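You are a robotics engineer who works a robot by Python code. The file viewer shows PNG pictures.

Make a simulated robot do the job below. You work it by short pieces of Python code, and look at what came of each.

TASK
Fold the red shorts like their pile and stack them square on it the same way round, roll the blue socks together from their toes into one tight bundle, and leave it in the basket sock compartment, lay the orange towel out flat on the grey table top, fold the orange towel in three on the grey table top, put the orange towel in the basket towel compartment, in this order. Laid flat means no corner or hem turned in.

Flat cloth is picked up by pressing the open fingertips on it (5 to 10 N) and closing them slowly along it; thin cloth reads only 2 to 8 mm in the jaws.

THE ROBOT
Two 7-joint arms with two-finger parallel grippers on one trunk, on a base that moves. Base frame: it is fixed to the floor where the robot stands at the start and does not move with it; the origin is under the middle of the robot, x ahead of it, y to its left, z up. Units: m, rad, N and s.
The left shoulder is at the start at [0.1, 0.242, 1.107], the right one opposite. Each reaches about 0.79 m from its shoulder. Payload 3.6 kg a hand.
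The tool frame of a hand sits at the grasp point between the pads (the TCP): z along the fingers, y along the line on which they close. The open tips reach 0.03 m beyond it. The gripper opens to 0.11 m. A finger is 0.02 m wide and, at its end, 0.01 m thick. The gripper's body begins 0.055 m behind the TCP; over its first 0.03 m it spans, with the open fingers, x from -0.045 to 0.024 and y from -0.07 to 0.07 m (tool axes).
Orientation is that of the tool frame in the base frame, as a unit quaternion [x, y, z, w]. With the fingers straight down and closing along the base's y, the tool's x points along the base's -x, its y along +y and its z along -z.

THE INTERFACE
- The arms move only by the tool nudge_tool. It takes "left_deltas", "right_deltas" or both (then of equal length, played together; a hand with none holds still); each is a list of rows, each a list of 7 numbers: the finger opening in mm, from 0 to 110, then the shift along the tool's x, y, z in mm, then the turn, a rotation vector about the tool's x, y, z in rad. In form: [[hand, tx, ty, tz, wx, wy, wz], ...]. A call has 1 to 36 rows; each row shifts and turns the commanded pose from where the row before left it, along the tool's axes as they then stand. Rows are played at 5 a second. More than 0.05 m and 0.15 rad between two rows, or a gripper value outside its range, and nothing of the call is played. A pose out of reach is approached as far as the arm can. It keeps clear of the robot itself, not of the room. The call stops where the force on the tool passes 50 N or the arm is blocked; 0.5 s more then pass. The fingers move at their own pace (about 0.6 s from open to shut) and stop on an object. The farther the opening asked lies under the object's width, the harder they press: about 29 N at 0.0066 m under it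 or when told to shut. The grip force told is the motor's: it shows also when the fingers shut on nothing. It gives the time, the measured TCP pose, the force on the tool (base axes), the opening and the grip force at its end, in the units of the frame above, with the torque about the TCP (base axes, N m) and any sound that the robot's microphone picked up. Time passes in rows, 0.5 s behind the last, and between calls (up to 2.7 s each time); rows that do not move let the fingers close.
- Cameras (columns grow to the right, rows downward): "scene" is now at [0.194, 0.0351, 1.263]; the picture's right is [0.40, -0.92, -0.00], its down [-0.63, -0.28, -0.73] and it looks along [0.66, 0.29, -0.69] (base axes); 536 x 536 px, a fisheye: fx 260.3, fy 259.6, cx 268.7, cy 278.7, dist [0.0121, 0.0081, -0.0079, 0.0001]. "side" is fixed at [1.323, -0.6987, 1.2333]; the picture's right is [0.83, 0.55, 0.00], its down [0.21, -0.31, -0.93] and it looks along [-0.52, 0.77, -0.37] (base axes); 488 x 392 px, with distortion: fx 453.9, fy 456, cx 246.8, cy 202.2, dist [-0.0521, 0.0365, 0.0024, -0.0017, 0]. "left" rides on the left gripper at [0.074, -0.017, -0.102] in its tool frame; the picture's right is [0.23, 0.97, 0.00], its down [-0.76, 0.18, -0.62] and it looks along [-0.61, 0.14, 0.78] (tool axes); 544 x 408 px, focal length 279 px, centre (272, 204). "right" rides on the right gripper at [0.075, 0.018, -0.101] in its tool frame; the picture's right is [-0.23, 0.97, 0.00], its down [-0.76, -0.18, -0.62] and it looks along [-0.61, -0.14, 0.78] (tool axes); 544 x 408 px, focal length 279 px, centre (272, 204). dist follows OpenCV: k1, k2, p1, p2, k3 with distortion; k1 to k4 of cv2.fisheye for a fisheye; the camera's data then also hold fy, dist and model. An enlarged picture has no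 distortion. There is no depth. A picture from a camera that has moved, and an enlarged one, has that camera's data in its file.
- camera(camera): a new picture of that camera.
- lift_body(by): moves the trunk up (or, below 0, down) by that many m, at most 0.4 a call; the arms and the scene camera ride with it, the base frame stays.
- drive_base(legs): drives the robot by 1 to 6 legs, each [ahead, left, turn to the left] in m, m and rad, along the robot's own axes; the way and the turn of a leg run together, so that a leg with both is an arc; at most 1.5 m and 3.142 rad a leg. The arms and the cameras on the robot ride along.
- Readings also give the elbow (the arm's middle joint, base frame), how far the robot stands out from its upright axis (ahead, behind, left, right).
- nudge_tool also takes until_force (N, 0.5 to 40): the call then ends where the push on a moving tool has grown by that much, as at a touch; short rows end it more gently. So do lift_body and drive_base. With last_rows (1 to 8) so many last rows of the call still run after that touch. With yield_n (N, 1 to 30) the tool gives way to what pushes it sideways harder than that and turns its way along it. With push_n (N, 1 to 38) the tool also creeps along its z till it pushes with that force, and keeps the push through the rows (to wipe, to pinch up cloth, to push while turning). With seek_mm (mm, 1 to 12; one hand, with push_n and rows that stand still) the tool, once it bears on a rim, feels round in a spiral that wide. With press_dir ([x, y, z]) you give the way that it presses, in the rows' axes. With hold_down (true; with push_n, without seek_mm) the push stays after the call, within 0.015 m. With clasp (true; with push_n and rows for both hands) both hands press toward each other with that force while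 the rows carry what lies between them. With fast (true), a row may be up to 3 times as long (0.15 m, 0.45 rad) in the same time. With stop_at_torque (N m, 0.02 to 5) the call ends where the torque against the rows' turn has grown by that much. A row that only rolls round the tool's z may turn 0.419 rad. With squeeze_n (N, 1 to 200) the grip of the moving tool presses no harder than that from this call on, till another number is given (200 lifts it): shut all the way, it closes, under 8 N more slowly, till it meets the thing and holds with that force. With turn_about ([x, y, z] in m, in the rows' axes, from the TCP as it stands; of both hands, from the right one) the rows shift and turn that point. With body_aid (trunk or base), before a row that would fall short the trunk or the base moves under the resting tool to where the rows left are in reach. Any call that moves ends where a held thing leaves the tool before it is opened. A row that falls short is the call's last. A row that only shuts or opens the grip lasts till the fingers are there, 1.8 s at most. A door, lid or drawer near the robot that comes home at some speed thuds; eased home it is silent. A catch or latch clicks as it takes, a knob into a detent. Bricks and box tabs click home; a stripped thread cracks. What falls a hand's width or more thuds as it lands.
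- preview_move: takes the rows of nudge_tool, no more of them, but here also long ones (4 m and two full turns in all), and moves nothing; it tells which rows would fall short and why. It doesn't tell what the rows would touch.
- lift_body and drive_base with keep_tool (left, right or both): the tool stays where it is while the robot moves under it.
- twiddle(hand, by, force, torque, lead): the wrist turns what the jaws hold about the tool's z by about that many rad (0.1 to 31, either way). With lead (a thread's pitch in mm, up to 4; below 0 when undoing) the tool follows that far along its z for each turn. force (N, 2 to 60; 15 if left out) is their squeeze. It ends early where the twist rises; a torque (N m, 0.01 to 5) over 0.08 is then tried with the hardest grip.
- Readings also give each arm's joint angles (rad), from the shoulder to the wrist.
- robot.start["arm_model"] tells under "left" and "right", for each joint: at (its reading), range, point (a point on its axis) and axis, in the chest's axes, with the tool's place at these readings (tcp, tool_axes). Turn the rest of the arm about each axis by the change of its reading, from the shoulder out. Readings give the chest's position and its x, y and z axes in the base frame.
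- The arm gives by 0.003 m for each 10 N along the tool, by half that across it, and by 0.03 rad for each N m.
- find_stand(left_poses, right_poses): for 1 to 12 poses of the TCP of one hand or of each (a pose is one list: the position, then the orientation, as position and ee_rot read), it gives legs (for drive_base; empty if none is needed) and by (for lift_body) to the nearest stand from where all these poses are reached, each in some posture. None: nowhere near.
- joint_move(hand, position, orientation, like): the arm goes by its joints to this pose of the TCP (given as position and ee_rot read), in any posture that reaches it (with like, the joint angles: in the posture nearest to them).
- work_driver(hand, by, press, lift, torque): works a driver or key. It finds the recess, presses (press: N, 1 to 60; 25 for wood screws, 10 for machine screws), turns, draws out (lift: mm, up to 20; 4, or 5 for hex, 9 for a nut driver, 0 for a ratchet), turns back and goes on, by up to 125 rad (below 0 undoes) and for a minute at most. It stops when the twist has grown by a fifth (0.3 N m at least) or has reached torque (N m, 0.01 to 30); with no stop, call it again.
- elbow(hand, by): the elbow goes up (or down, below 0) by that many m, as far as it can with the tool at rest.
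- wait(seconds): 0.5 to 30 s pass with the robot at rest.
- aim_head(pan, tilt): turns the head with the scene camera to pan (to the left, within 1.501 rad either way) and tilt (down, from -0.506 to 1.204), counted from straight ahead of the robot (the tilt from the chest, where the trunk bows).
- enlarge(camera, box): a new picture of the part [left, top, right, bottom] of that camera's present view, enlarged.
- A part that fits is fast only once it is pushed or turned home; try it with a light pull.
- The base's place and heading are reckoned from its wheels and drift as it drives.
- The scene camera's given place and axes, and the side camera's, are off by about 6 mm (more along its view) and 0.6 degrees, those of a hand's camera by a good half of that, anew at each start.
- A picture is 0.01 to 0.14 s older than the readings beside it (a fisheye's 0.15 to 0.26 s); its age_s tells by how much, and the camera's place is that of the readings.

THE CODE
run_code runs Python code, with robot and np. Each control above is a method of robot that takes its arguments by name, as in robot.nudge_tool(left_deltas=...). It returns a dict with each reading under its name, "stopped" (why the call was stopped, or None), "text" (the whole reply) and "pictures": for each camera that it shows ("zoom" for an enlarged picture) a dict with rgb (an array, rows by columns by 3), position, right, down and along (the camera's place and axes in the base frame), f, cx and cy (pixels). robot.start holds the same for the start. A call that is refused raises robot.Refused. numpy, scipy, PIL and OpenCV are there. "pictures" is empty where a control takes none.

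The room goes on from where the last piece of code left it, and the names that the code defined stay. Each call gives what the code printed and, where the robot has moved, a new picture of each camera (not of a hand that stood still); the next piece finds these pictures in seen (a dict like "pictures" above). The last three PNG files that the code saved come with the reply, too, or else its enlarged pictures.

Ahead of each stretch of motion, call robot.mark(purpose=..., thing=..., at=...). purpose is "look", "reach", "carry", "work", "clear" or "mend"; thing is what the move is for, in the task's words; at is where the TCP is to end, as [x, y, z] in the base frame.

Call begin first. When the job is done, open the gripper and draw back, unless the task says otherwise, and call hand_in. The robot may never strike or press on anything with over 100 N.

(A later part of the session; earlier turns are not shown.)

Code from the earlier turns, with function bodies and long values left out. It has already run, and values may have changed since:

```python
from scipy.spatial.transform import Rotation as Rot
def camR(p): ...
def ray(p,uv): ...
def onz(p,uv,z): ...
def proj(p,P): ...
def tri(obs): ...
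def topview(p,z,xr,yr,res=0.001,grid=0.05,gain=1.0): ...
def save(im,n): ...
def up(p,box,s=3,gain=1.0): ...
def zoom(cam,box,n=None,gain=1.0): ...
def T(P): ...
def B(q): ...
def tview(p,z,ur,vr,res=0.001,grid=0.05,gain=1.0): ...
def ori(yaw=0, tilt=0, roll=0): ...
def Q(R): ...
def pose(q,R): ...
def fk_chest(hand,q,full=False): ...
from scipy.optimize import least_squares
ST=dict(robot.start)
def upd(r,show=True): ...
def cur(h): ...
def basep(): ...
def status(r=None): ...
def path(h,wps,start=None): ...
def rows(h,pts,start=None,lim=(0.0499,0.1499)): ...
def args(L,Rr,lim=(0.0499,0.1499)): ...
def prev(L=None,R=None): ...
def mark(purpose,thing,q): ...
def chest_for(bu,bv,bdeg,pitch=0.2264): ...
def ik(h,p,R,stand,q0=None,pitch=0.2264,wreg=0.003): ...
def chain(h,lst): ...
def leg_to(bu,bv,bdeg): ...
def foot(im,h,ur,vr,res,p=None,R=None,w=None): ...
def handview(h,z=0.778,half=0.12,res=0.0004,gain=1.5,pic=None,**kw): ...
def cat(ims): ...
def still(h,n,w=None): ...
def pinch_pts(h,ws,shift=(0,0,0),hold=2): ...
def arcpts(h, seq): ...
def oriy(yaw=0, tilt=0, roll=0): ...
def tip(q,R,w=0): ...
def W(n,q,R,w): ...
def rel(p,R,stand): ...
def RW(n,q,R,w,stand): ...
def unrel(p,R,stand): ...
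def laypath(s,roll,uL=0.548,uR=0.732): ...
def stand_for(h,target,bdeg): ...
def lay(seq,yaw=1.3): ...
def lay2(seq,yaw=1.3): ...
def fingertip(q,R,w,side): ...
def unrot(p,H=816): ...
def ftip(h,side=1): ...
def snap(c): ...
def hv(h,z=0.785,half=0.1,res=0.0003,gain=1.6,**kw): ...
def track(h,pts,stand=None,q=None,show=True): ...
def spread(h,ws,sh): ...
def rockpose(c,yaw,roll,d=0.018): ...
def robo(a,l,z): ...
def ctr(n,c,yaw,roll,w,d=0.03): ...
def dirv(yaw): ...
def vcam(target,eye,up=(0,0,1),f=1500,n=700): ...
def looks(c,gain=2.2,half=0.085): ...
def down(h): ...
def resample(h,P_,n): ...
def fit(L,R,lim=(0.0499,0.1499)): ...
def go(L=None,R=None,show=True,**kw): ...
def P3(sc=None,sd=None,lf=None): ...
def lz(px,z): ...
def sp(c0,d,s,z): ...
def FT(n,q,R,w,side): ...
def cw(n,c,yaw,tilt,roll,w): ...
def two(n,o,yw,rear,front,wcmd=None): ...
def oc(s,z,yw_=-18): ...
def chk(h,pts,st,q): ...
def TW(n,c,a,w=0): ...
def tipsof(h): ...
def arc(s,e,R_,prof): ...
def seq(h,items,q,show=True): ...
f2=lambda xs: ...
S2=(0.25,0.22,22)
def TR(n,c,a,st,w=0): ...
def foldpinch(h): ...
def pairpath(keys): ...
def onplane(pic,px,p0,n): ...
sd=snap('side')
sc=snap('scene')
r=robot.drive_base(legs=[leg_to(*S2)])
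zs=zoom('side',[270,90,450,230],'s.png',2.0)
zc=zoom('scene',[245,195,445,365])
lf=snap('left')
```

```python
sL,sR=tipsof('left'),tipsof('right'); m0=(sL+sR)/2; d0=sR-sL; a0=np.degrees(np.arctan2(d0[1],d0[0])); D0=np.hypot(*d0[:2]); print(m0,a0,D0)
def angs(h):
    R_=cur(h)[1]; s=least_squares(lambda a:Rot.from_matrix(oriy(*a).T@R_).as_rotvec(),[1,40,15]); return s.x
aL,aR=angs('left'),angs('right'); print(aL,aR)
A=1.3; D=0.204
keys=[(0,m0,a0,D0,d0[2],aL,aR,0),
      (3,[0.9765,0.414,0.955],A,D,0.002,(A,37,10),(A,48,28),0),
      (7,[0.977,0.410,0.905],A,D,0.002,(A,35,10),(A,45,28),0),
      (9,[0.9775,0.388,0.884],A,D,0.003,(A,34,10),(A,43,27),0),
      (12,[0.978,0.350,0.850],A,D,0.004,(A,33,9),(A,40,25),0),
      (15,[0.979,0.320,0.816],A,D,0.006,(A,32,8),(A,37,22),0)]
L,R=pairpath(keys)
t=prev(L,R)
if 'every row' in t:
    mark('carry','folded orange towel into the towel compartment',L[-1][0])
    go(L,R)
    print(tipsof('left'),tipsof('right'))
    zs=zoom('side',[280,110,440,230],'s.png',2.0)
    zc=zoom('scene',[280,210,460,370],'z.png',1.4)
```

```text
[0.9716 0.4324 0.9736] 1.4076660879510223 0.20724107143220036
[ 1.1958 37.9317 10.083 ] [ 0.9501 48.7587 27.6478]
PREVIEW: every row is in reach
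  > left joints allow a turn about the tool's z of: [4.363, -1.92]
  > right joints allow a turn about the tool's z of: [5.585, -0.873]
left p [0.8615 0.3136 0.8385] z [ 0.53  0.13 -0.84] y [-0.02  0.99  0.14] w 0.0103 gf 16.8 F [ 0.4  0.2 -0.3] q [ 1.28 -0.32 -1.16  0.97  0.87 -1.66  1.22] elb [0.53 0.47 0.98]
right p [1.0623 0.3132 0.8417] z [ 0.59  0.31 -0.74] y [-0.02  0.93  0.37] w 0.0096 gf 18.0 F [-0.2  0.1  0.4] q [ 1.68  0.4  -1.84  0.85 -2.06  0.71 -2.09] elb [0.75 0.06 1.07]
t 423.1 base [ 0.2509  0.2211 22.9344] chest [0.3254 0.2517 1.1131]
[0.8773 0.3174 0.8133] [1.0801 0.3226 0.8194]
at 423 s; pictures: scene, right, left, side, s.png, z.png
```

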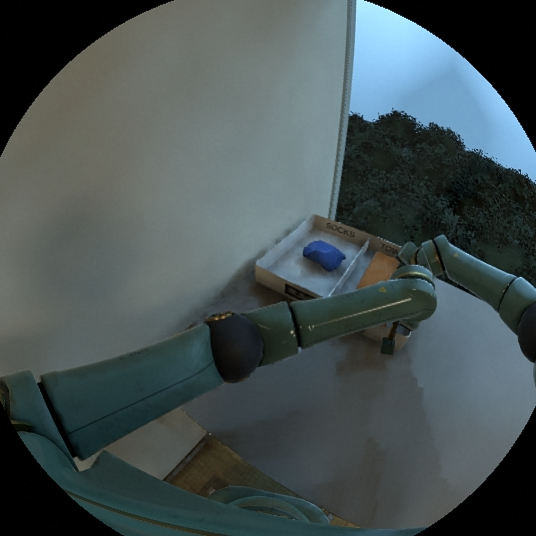

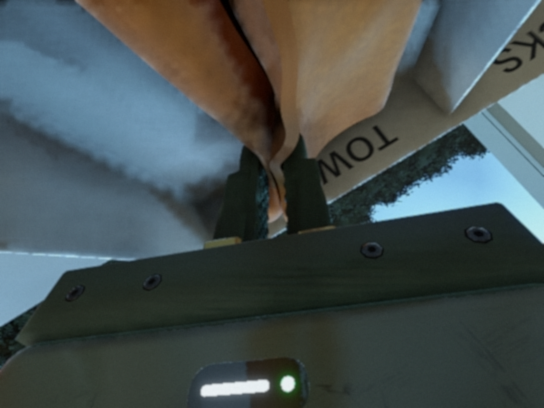

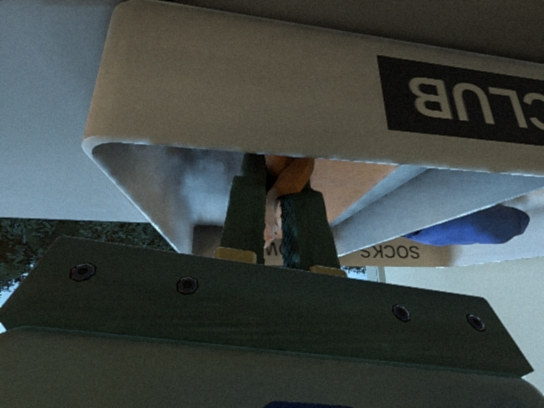

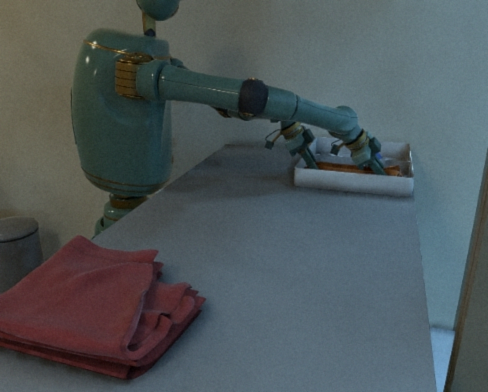

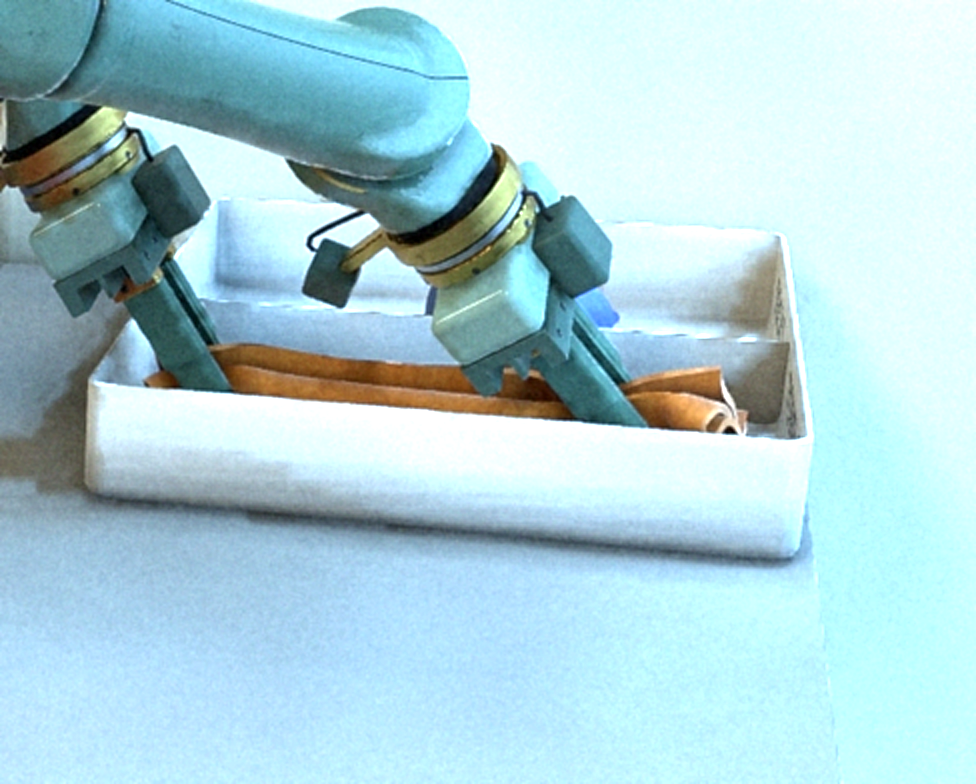

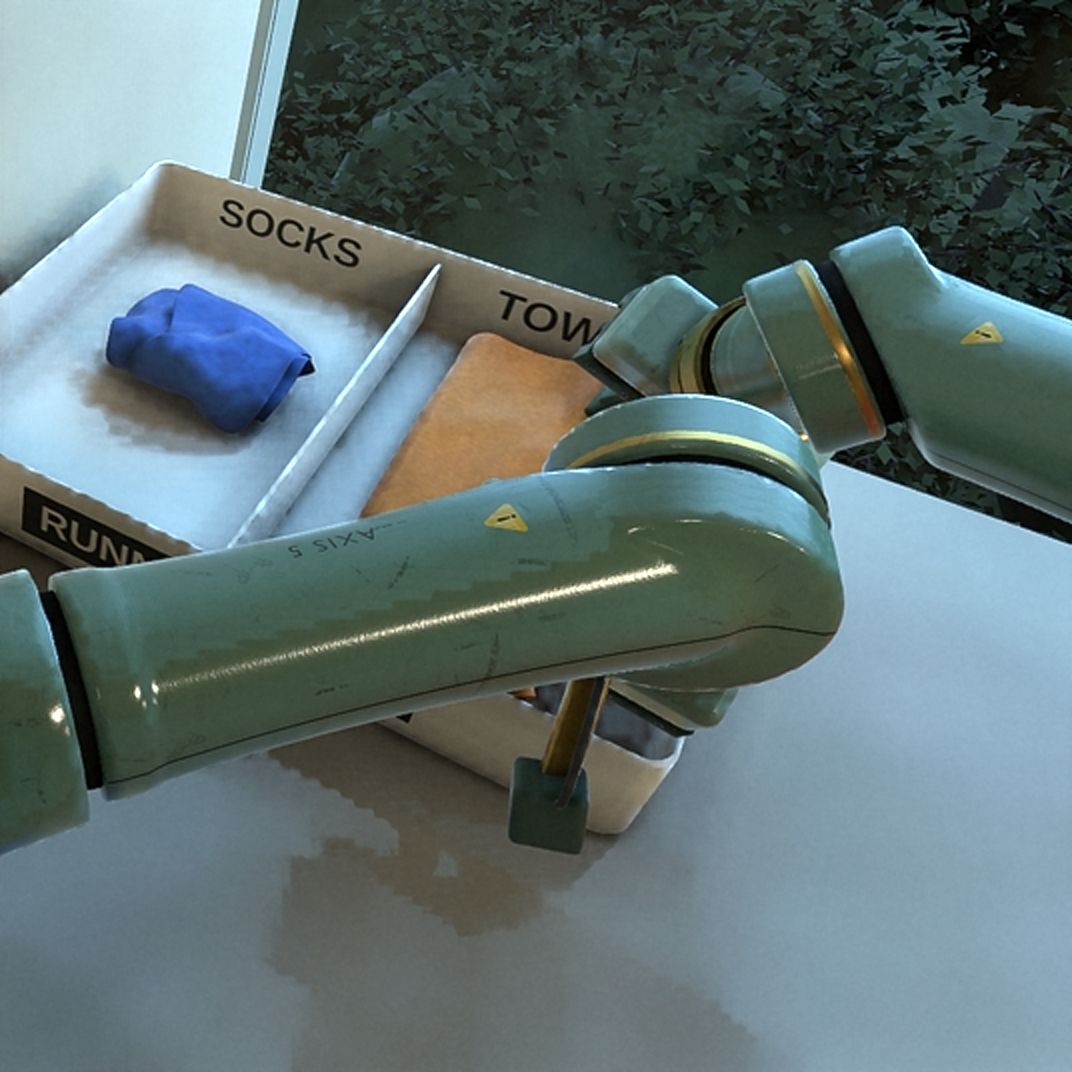

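```python
pL,RLc=cur('left'); pR,RRc=cur('right')
mark('clear','folded orange towel in the basket',pL+[0,0,0.006])
L=path('left',[(4,pL+[0,0,0.006],RLc,72)]); R=path('right',[(4,pR+[0,0,0.006],RRc,72)])
go(L,R)
zs=zoom('side',[280,110,440,230],'s.png',2.0)
zc=zoom('scene',[280,210,460,370],'z.png',1.4)
save(cat([np.clip(snap('left')['rgb']*1.8,0,255).astype(np.uint8),np.clip(snap('right')['rgb']*1.8,0,255).astype(np.uint8)]),'h.png')
```

```text
> left joints allow a turn about the tool's z of: [4.363, -1.92]
  > right joints allow a turn about the tool's z of: [5.585, -0.873]
left p [0.8617 0.3144 0.8447] z [ 0.52  0.13 -0.84] y [-0.03  0.99  0.14] w 0.0720 gf 0.0 F [-0.  -0.1 -0.3] q [ 1.3  -0.32 -1.18  0.97  0.9  -1.68  1.25] elb [0.54 0.47 0.98]
right p [1.0627 0.3133 0.8483] z [ 0.59  0.31 -0.74] y [-0.02  0.93  0.37] w 0.0722 gf 0.0 F [0.2 0.2 0. ] q [ 1.69  0.4  -1.84  0.86 -2.05  0.72 -2.1 ] elb [0.75 0.06 1.07]
t 425.5 base [ 0.251   0.2212 22.9344] chest [0.3257 0.2518 1.1126]
at 426 s; pictures: scene, right, left, side, s.png, z.png, h.png
```

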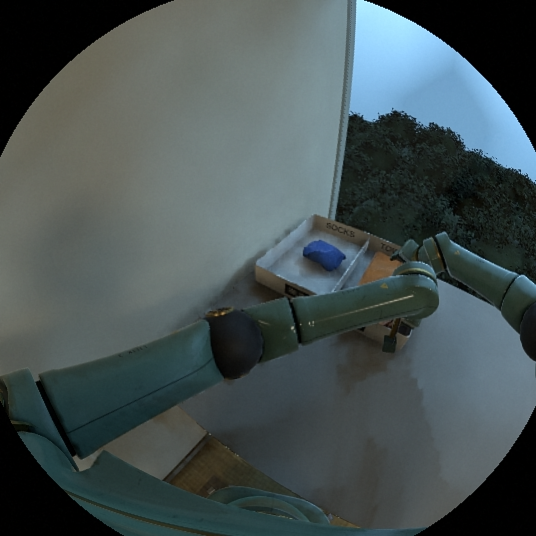

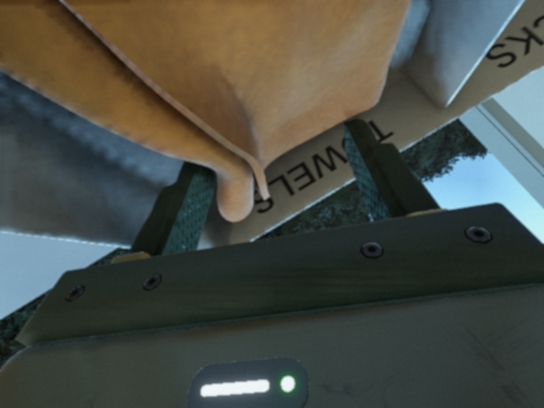

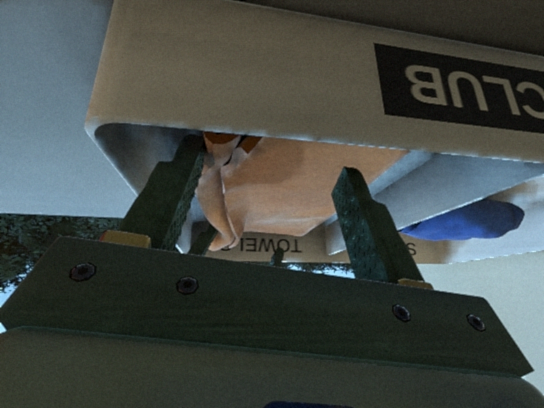

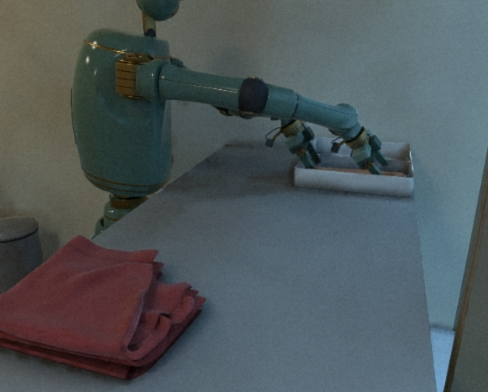

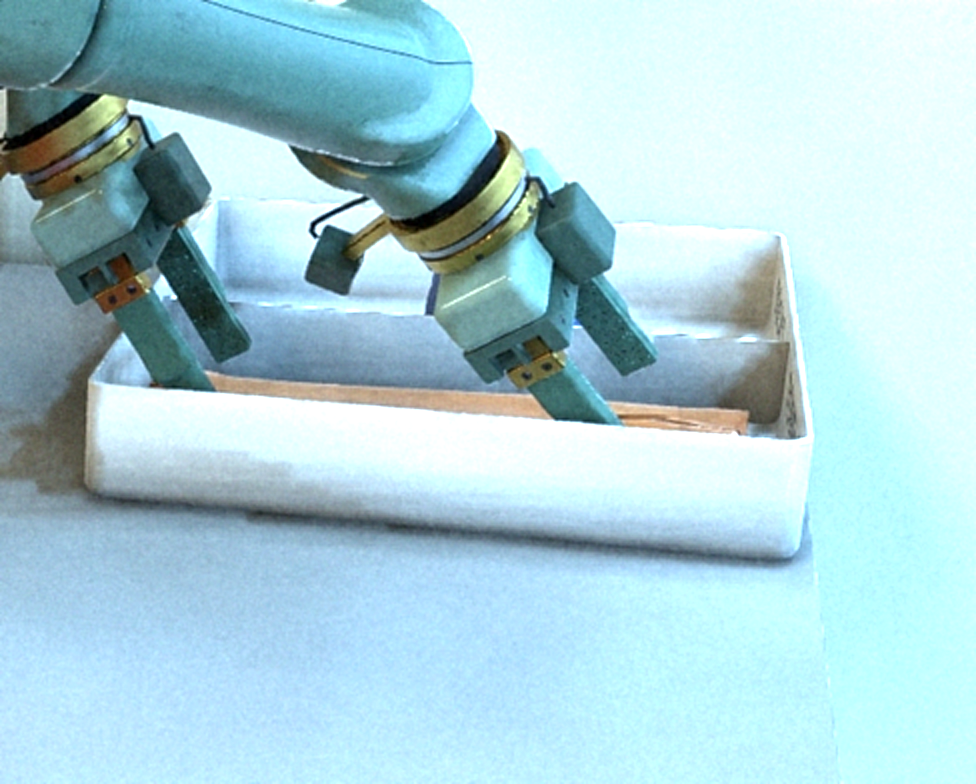

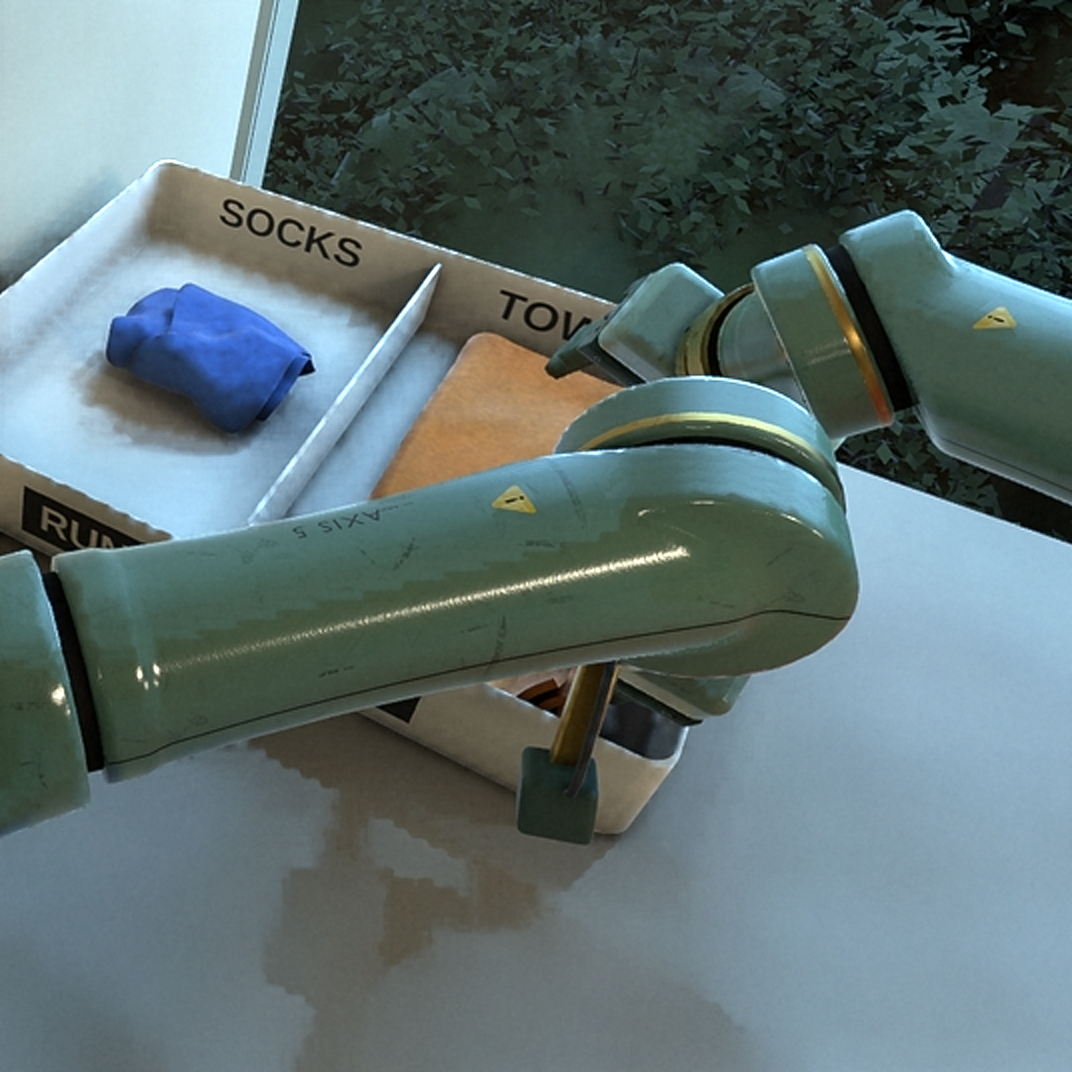

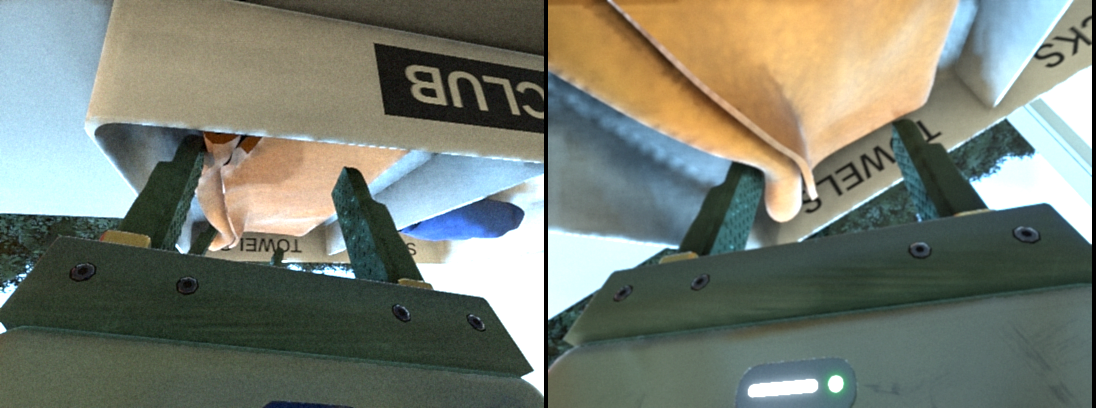

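```python
pL,RLc=cur('left'); pR,RRc=cur('right')
endL=np.array([0.745,0.325,0.985]); endR=np.array([0.885,0.135,0.975])
L=path('left',[(3,pL+[-0.008,-0.010,0.017],RLc,72),(3,pL+[-0.03,-0.012,0.065],RLc,72),(6,endL,RLc,72)])
R=path('right',[(3,pR+[-0.011,-0.014,0.017],RRc,72),(3,pR+[-0.04,-0.04,0.065],RRc,72),(6,endR,RRc,72)])
print([round(x[3][1],2) for x in track('left',L,q=np.array(ST['left_joint angles']))])
t=prev(L,R)
if 'every row' in t:
    mark('clear','folded orange towel in the basket',endL)
    go(L,R)
    zs=zoom('side',[280,110,440,230],'s.png',2.0)
    zc=zoom('scene',[250,195,450,365],'z.png',1.3)
    zl=zoom('left',[100,0,480,260],'h.png',1.5)
```

```text
[np.float64(0.47), np.float64(0.47), np.float64(0.47), np.float64(0.47), np.float64(0.47), np.float64(0.48), np.float64(0.48), np.float64(0.48), np.float64(0.49), np.float64(0.49), np.float64(0.51), np.float64(0.52)]
PREVIEW: every row is in reach
  > left joints allow a turn about the tool's z of: [5.061, -1.047]
  > right joints allow a turn about the tool's z of: [5.061, -1.222]
left p [0.7441 0.3253 0.9849] z [ 0.53  0.13 -0.84] y [-0.03  0.99  0.14] w 0.0720 gf 0.0 F [ 0.4 -0.  -0.4] q [ 1.52 -0.08 -1.2   1.72  1.66 -2.44  2.  ] elb [0.55 0.55 1.03]
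right p [0.8832 0.1354 0.9735] z [ 0.6   0.31 -0.74] y [-0.02  0.93  0.37] w 0.0722 gf 0.0 F [-0.2  0.1  0. ] q [ 2.18  1.28 -1.99  2.16 -2.42  1.16 -1.88] elb [ 0.65 -0.19  1.14]
t 428.5 base [ 0.251   0.2212 22.9344] chest [0.3254 0.2517 1.1128]
at 429 s; pictures: scene, right, left, side, s.png, z.png, h.png
```

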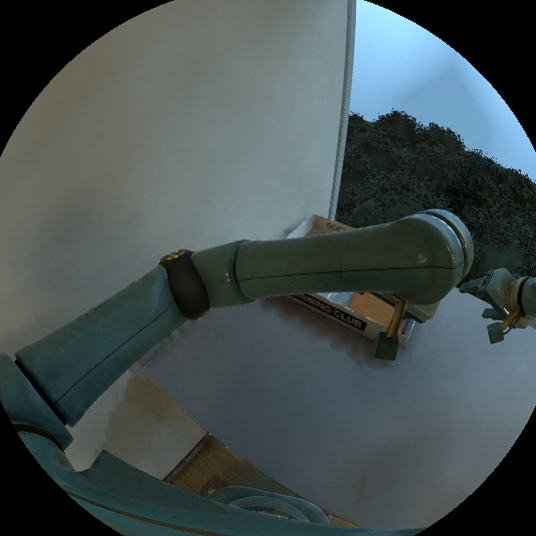

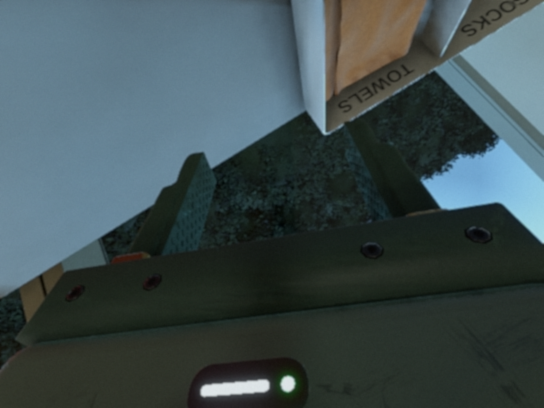

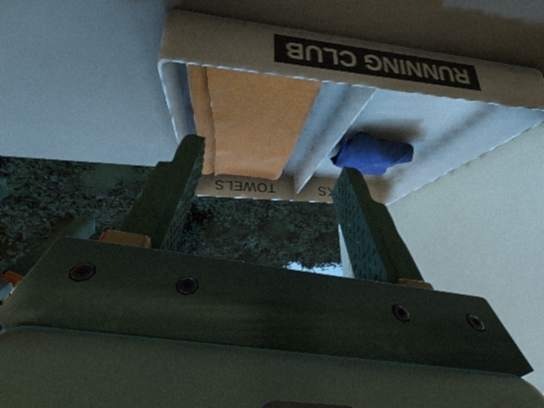

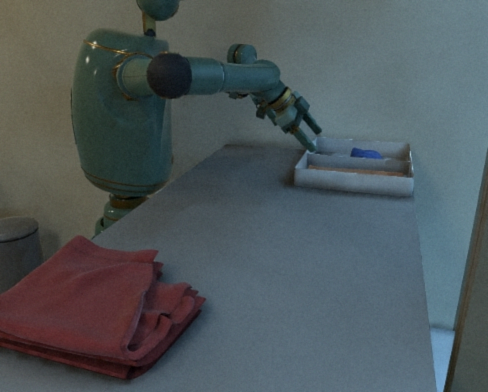

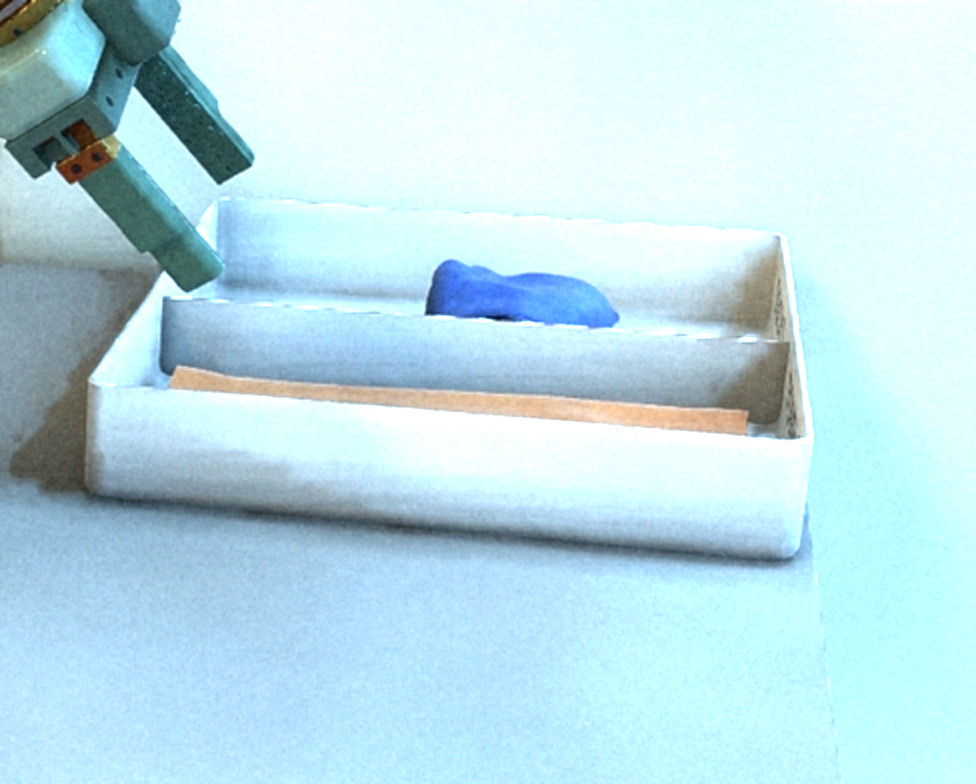

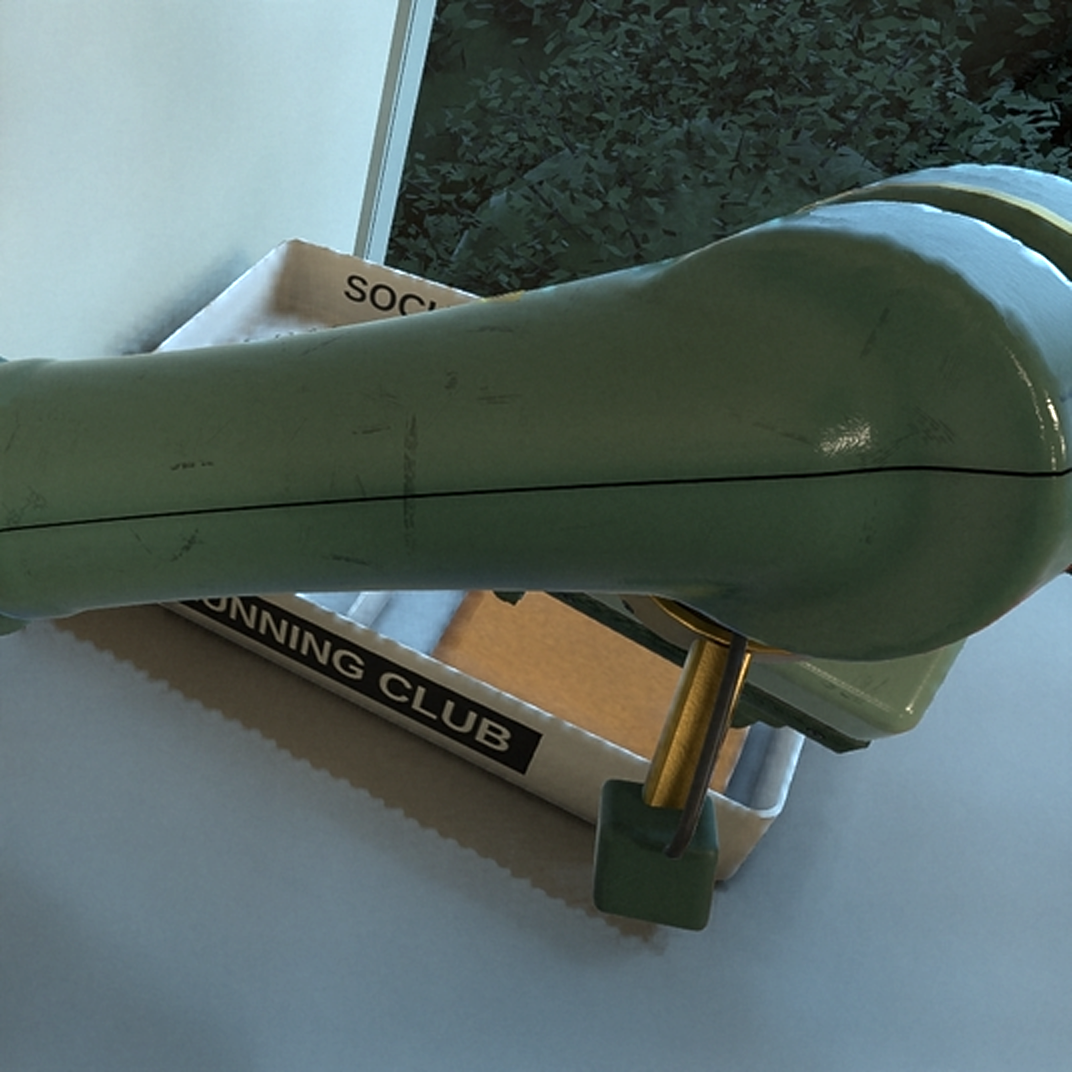

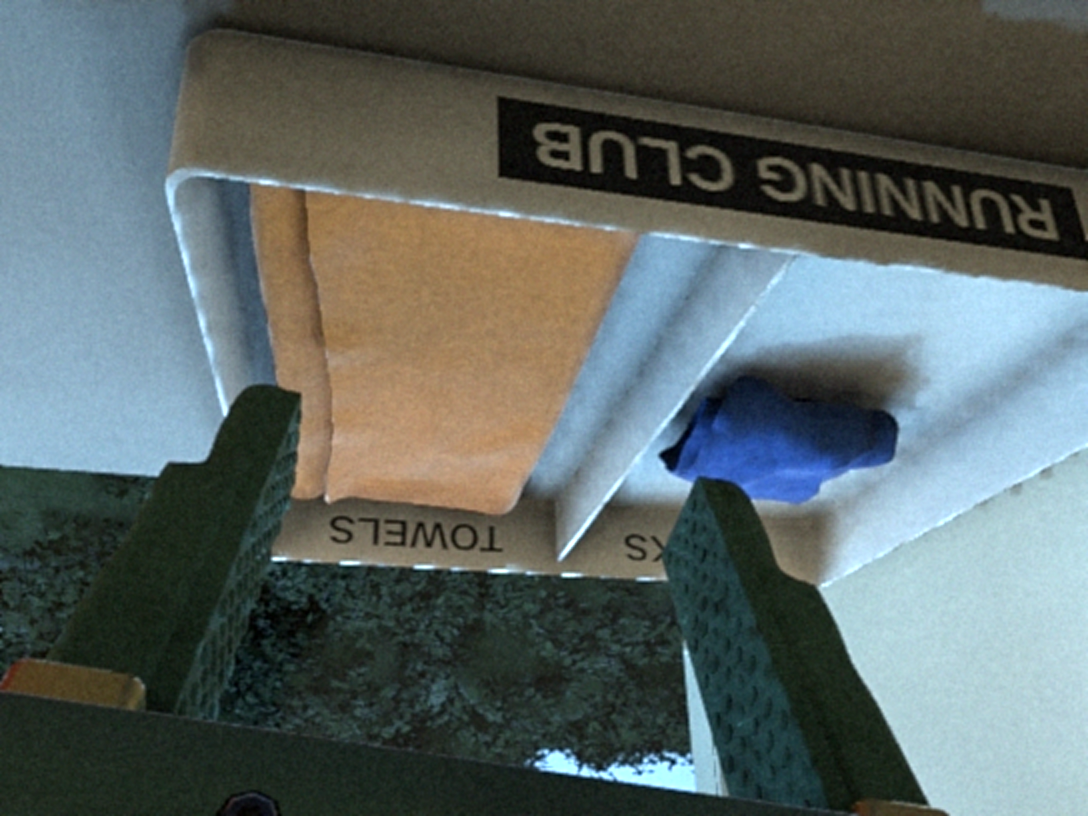

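```python
zl=zoom('left',[140,20,440,230])
save(tview(zl,0.797,(0.80,1.20),(0.20,0.68),0.0006,0.05,1.5),'t.png')
zoom('side',[0,215,230,392],'s.png',2.0)
zoom('left',[315,110,435,200],'h.png',2.0);
```

```text
at 429 s; pictures: t.png, s.png, h.png
```

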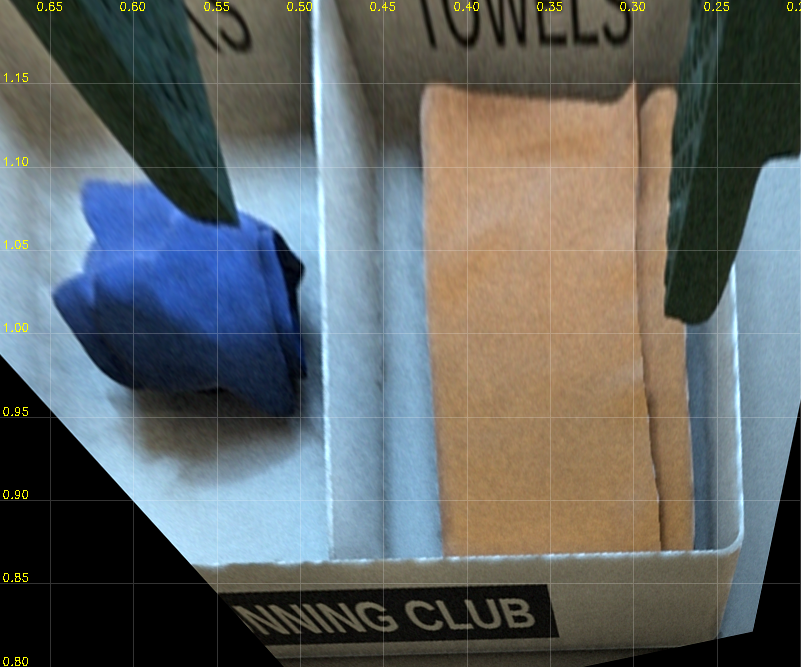

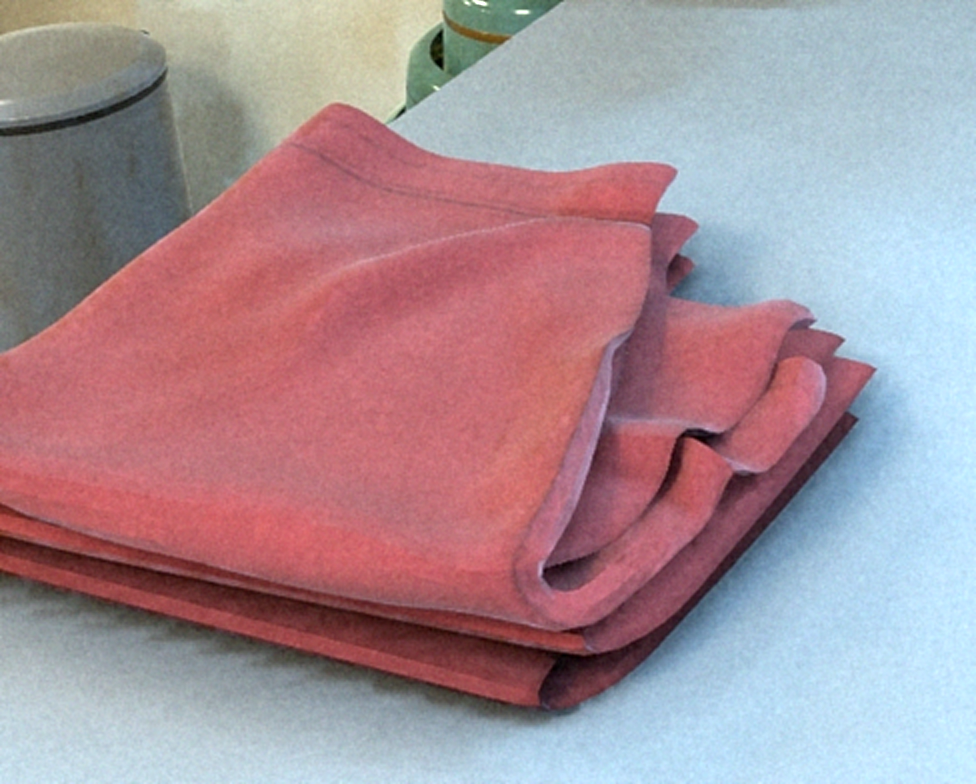

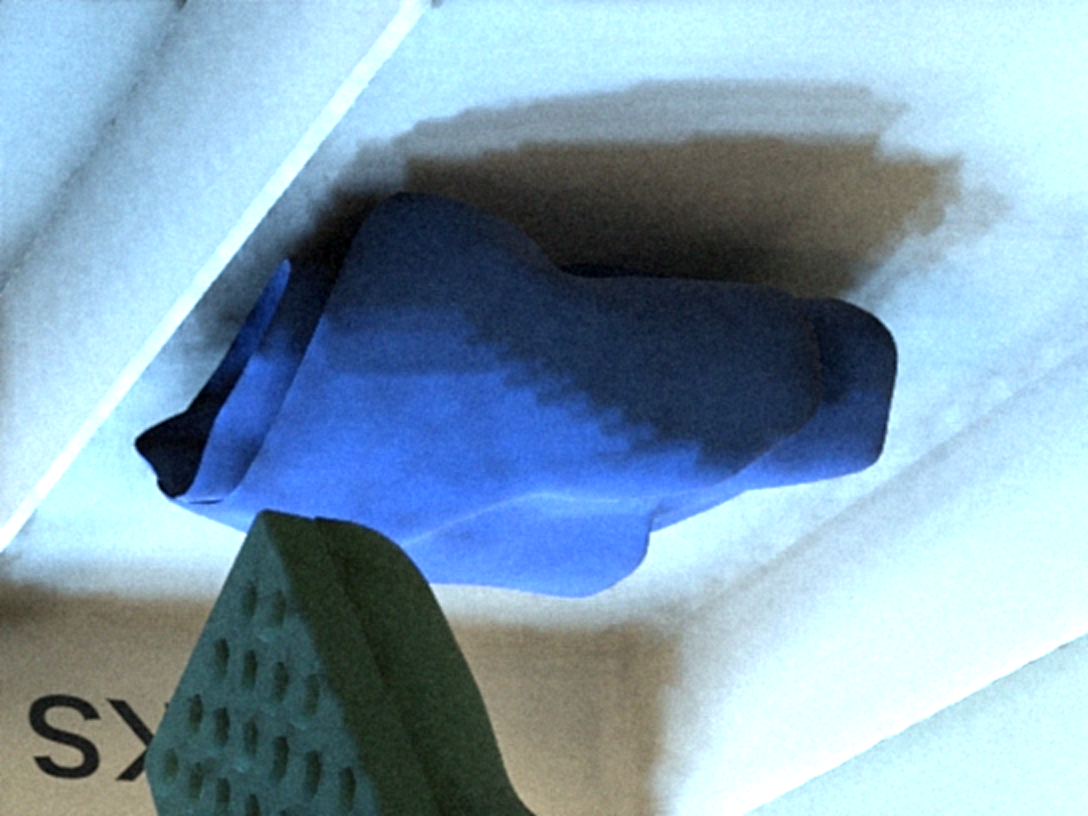

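Request:
hand_in()

```text
Handed in.
```

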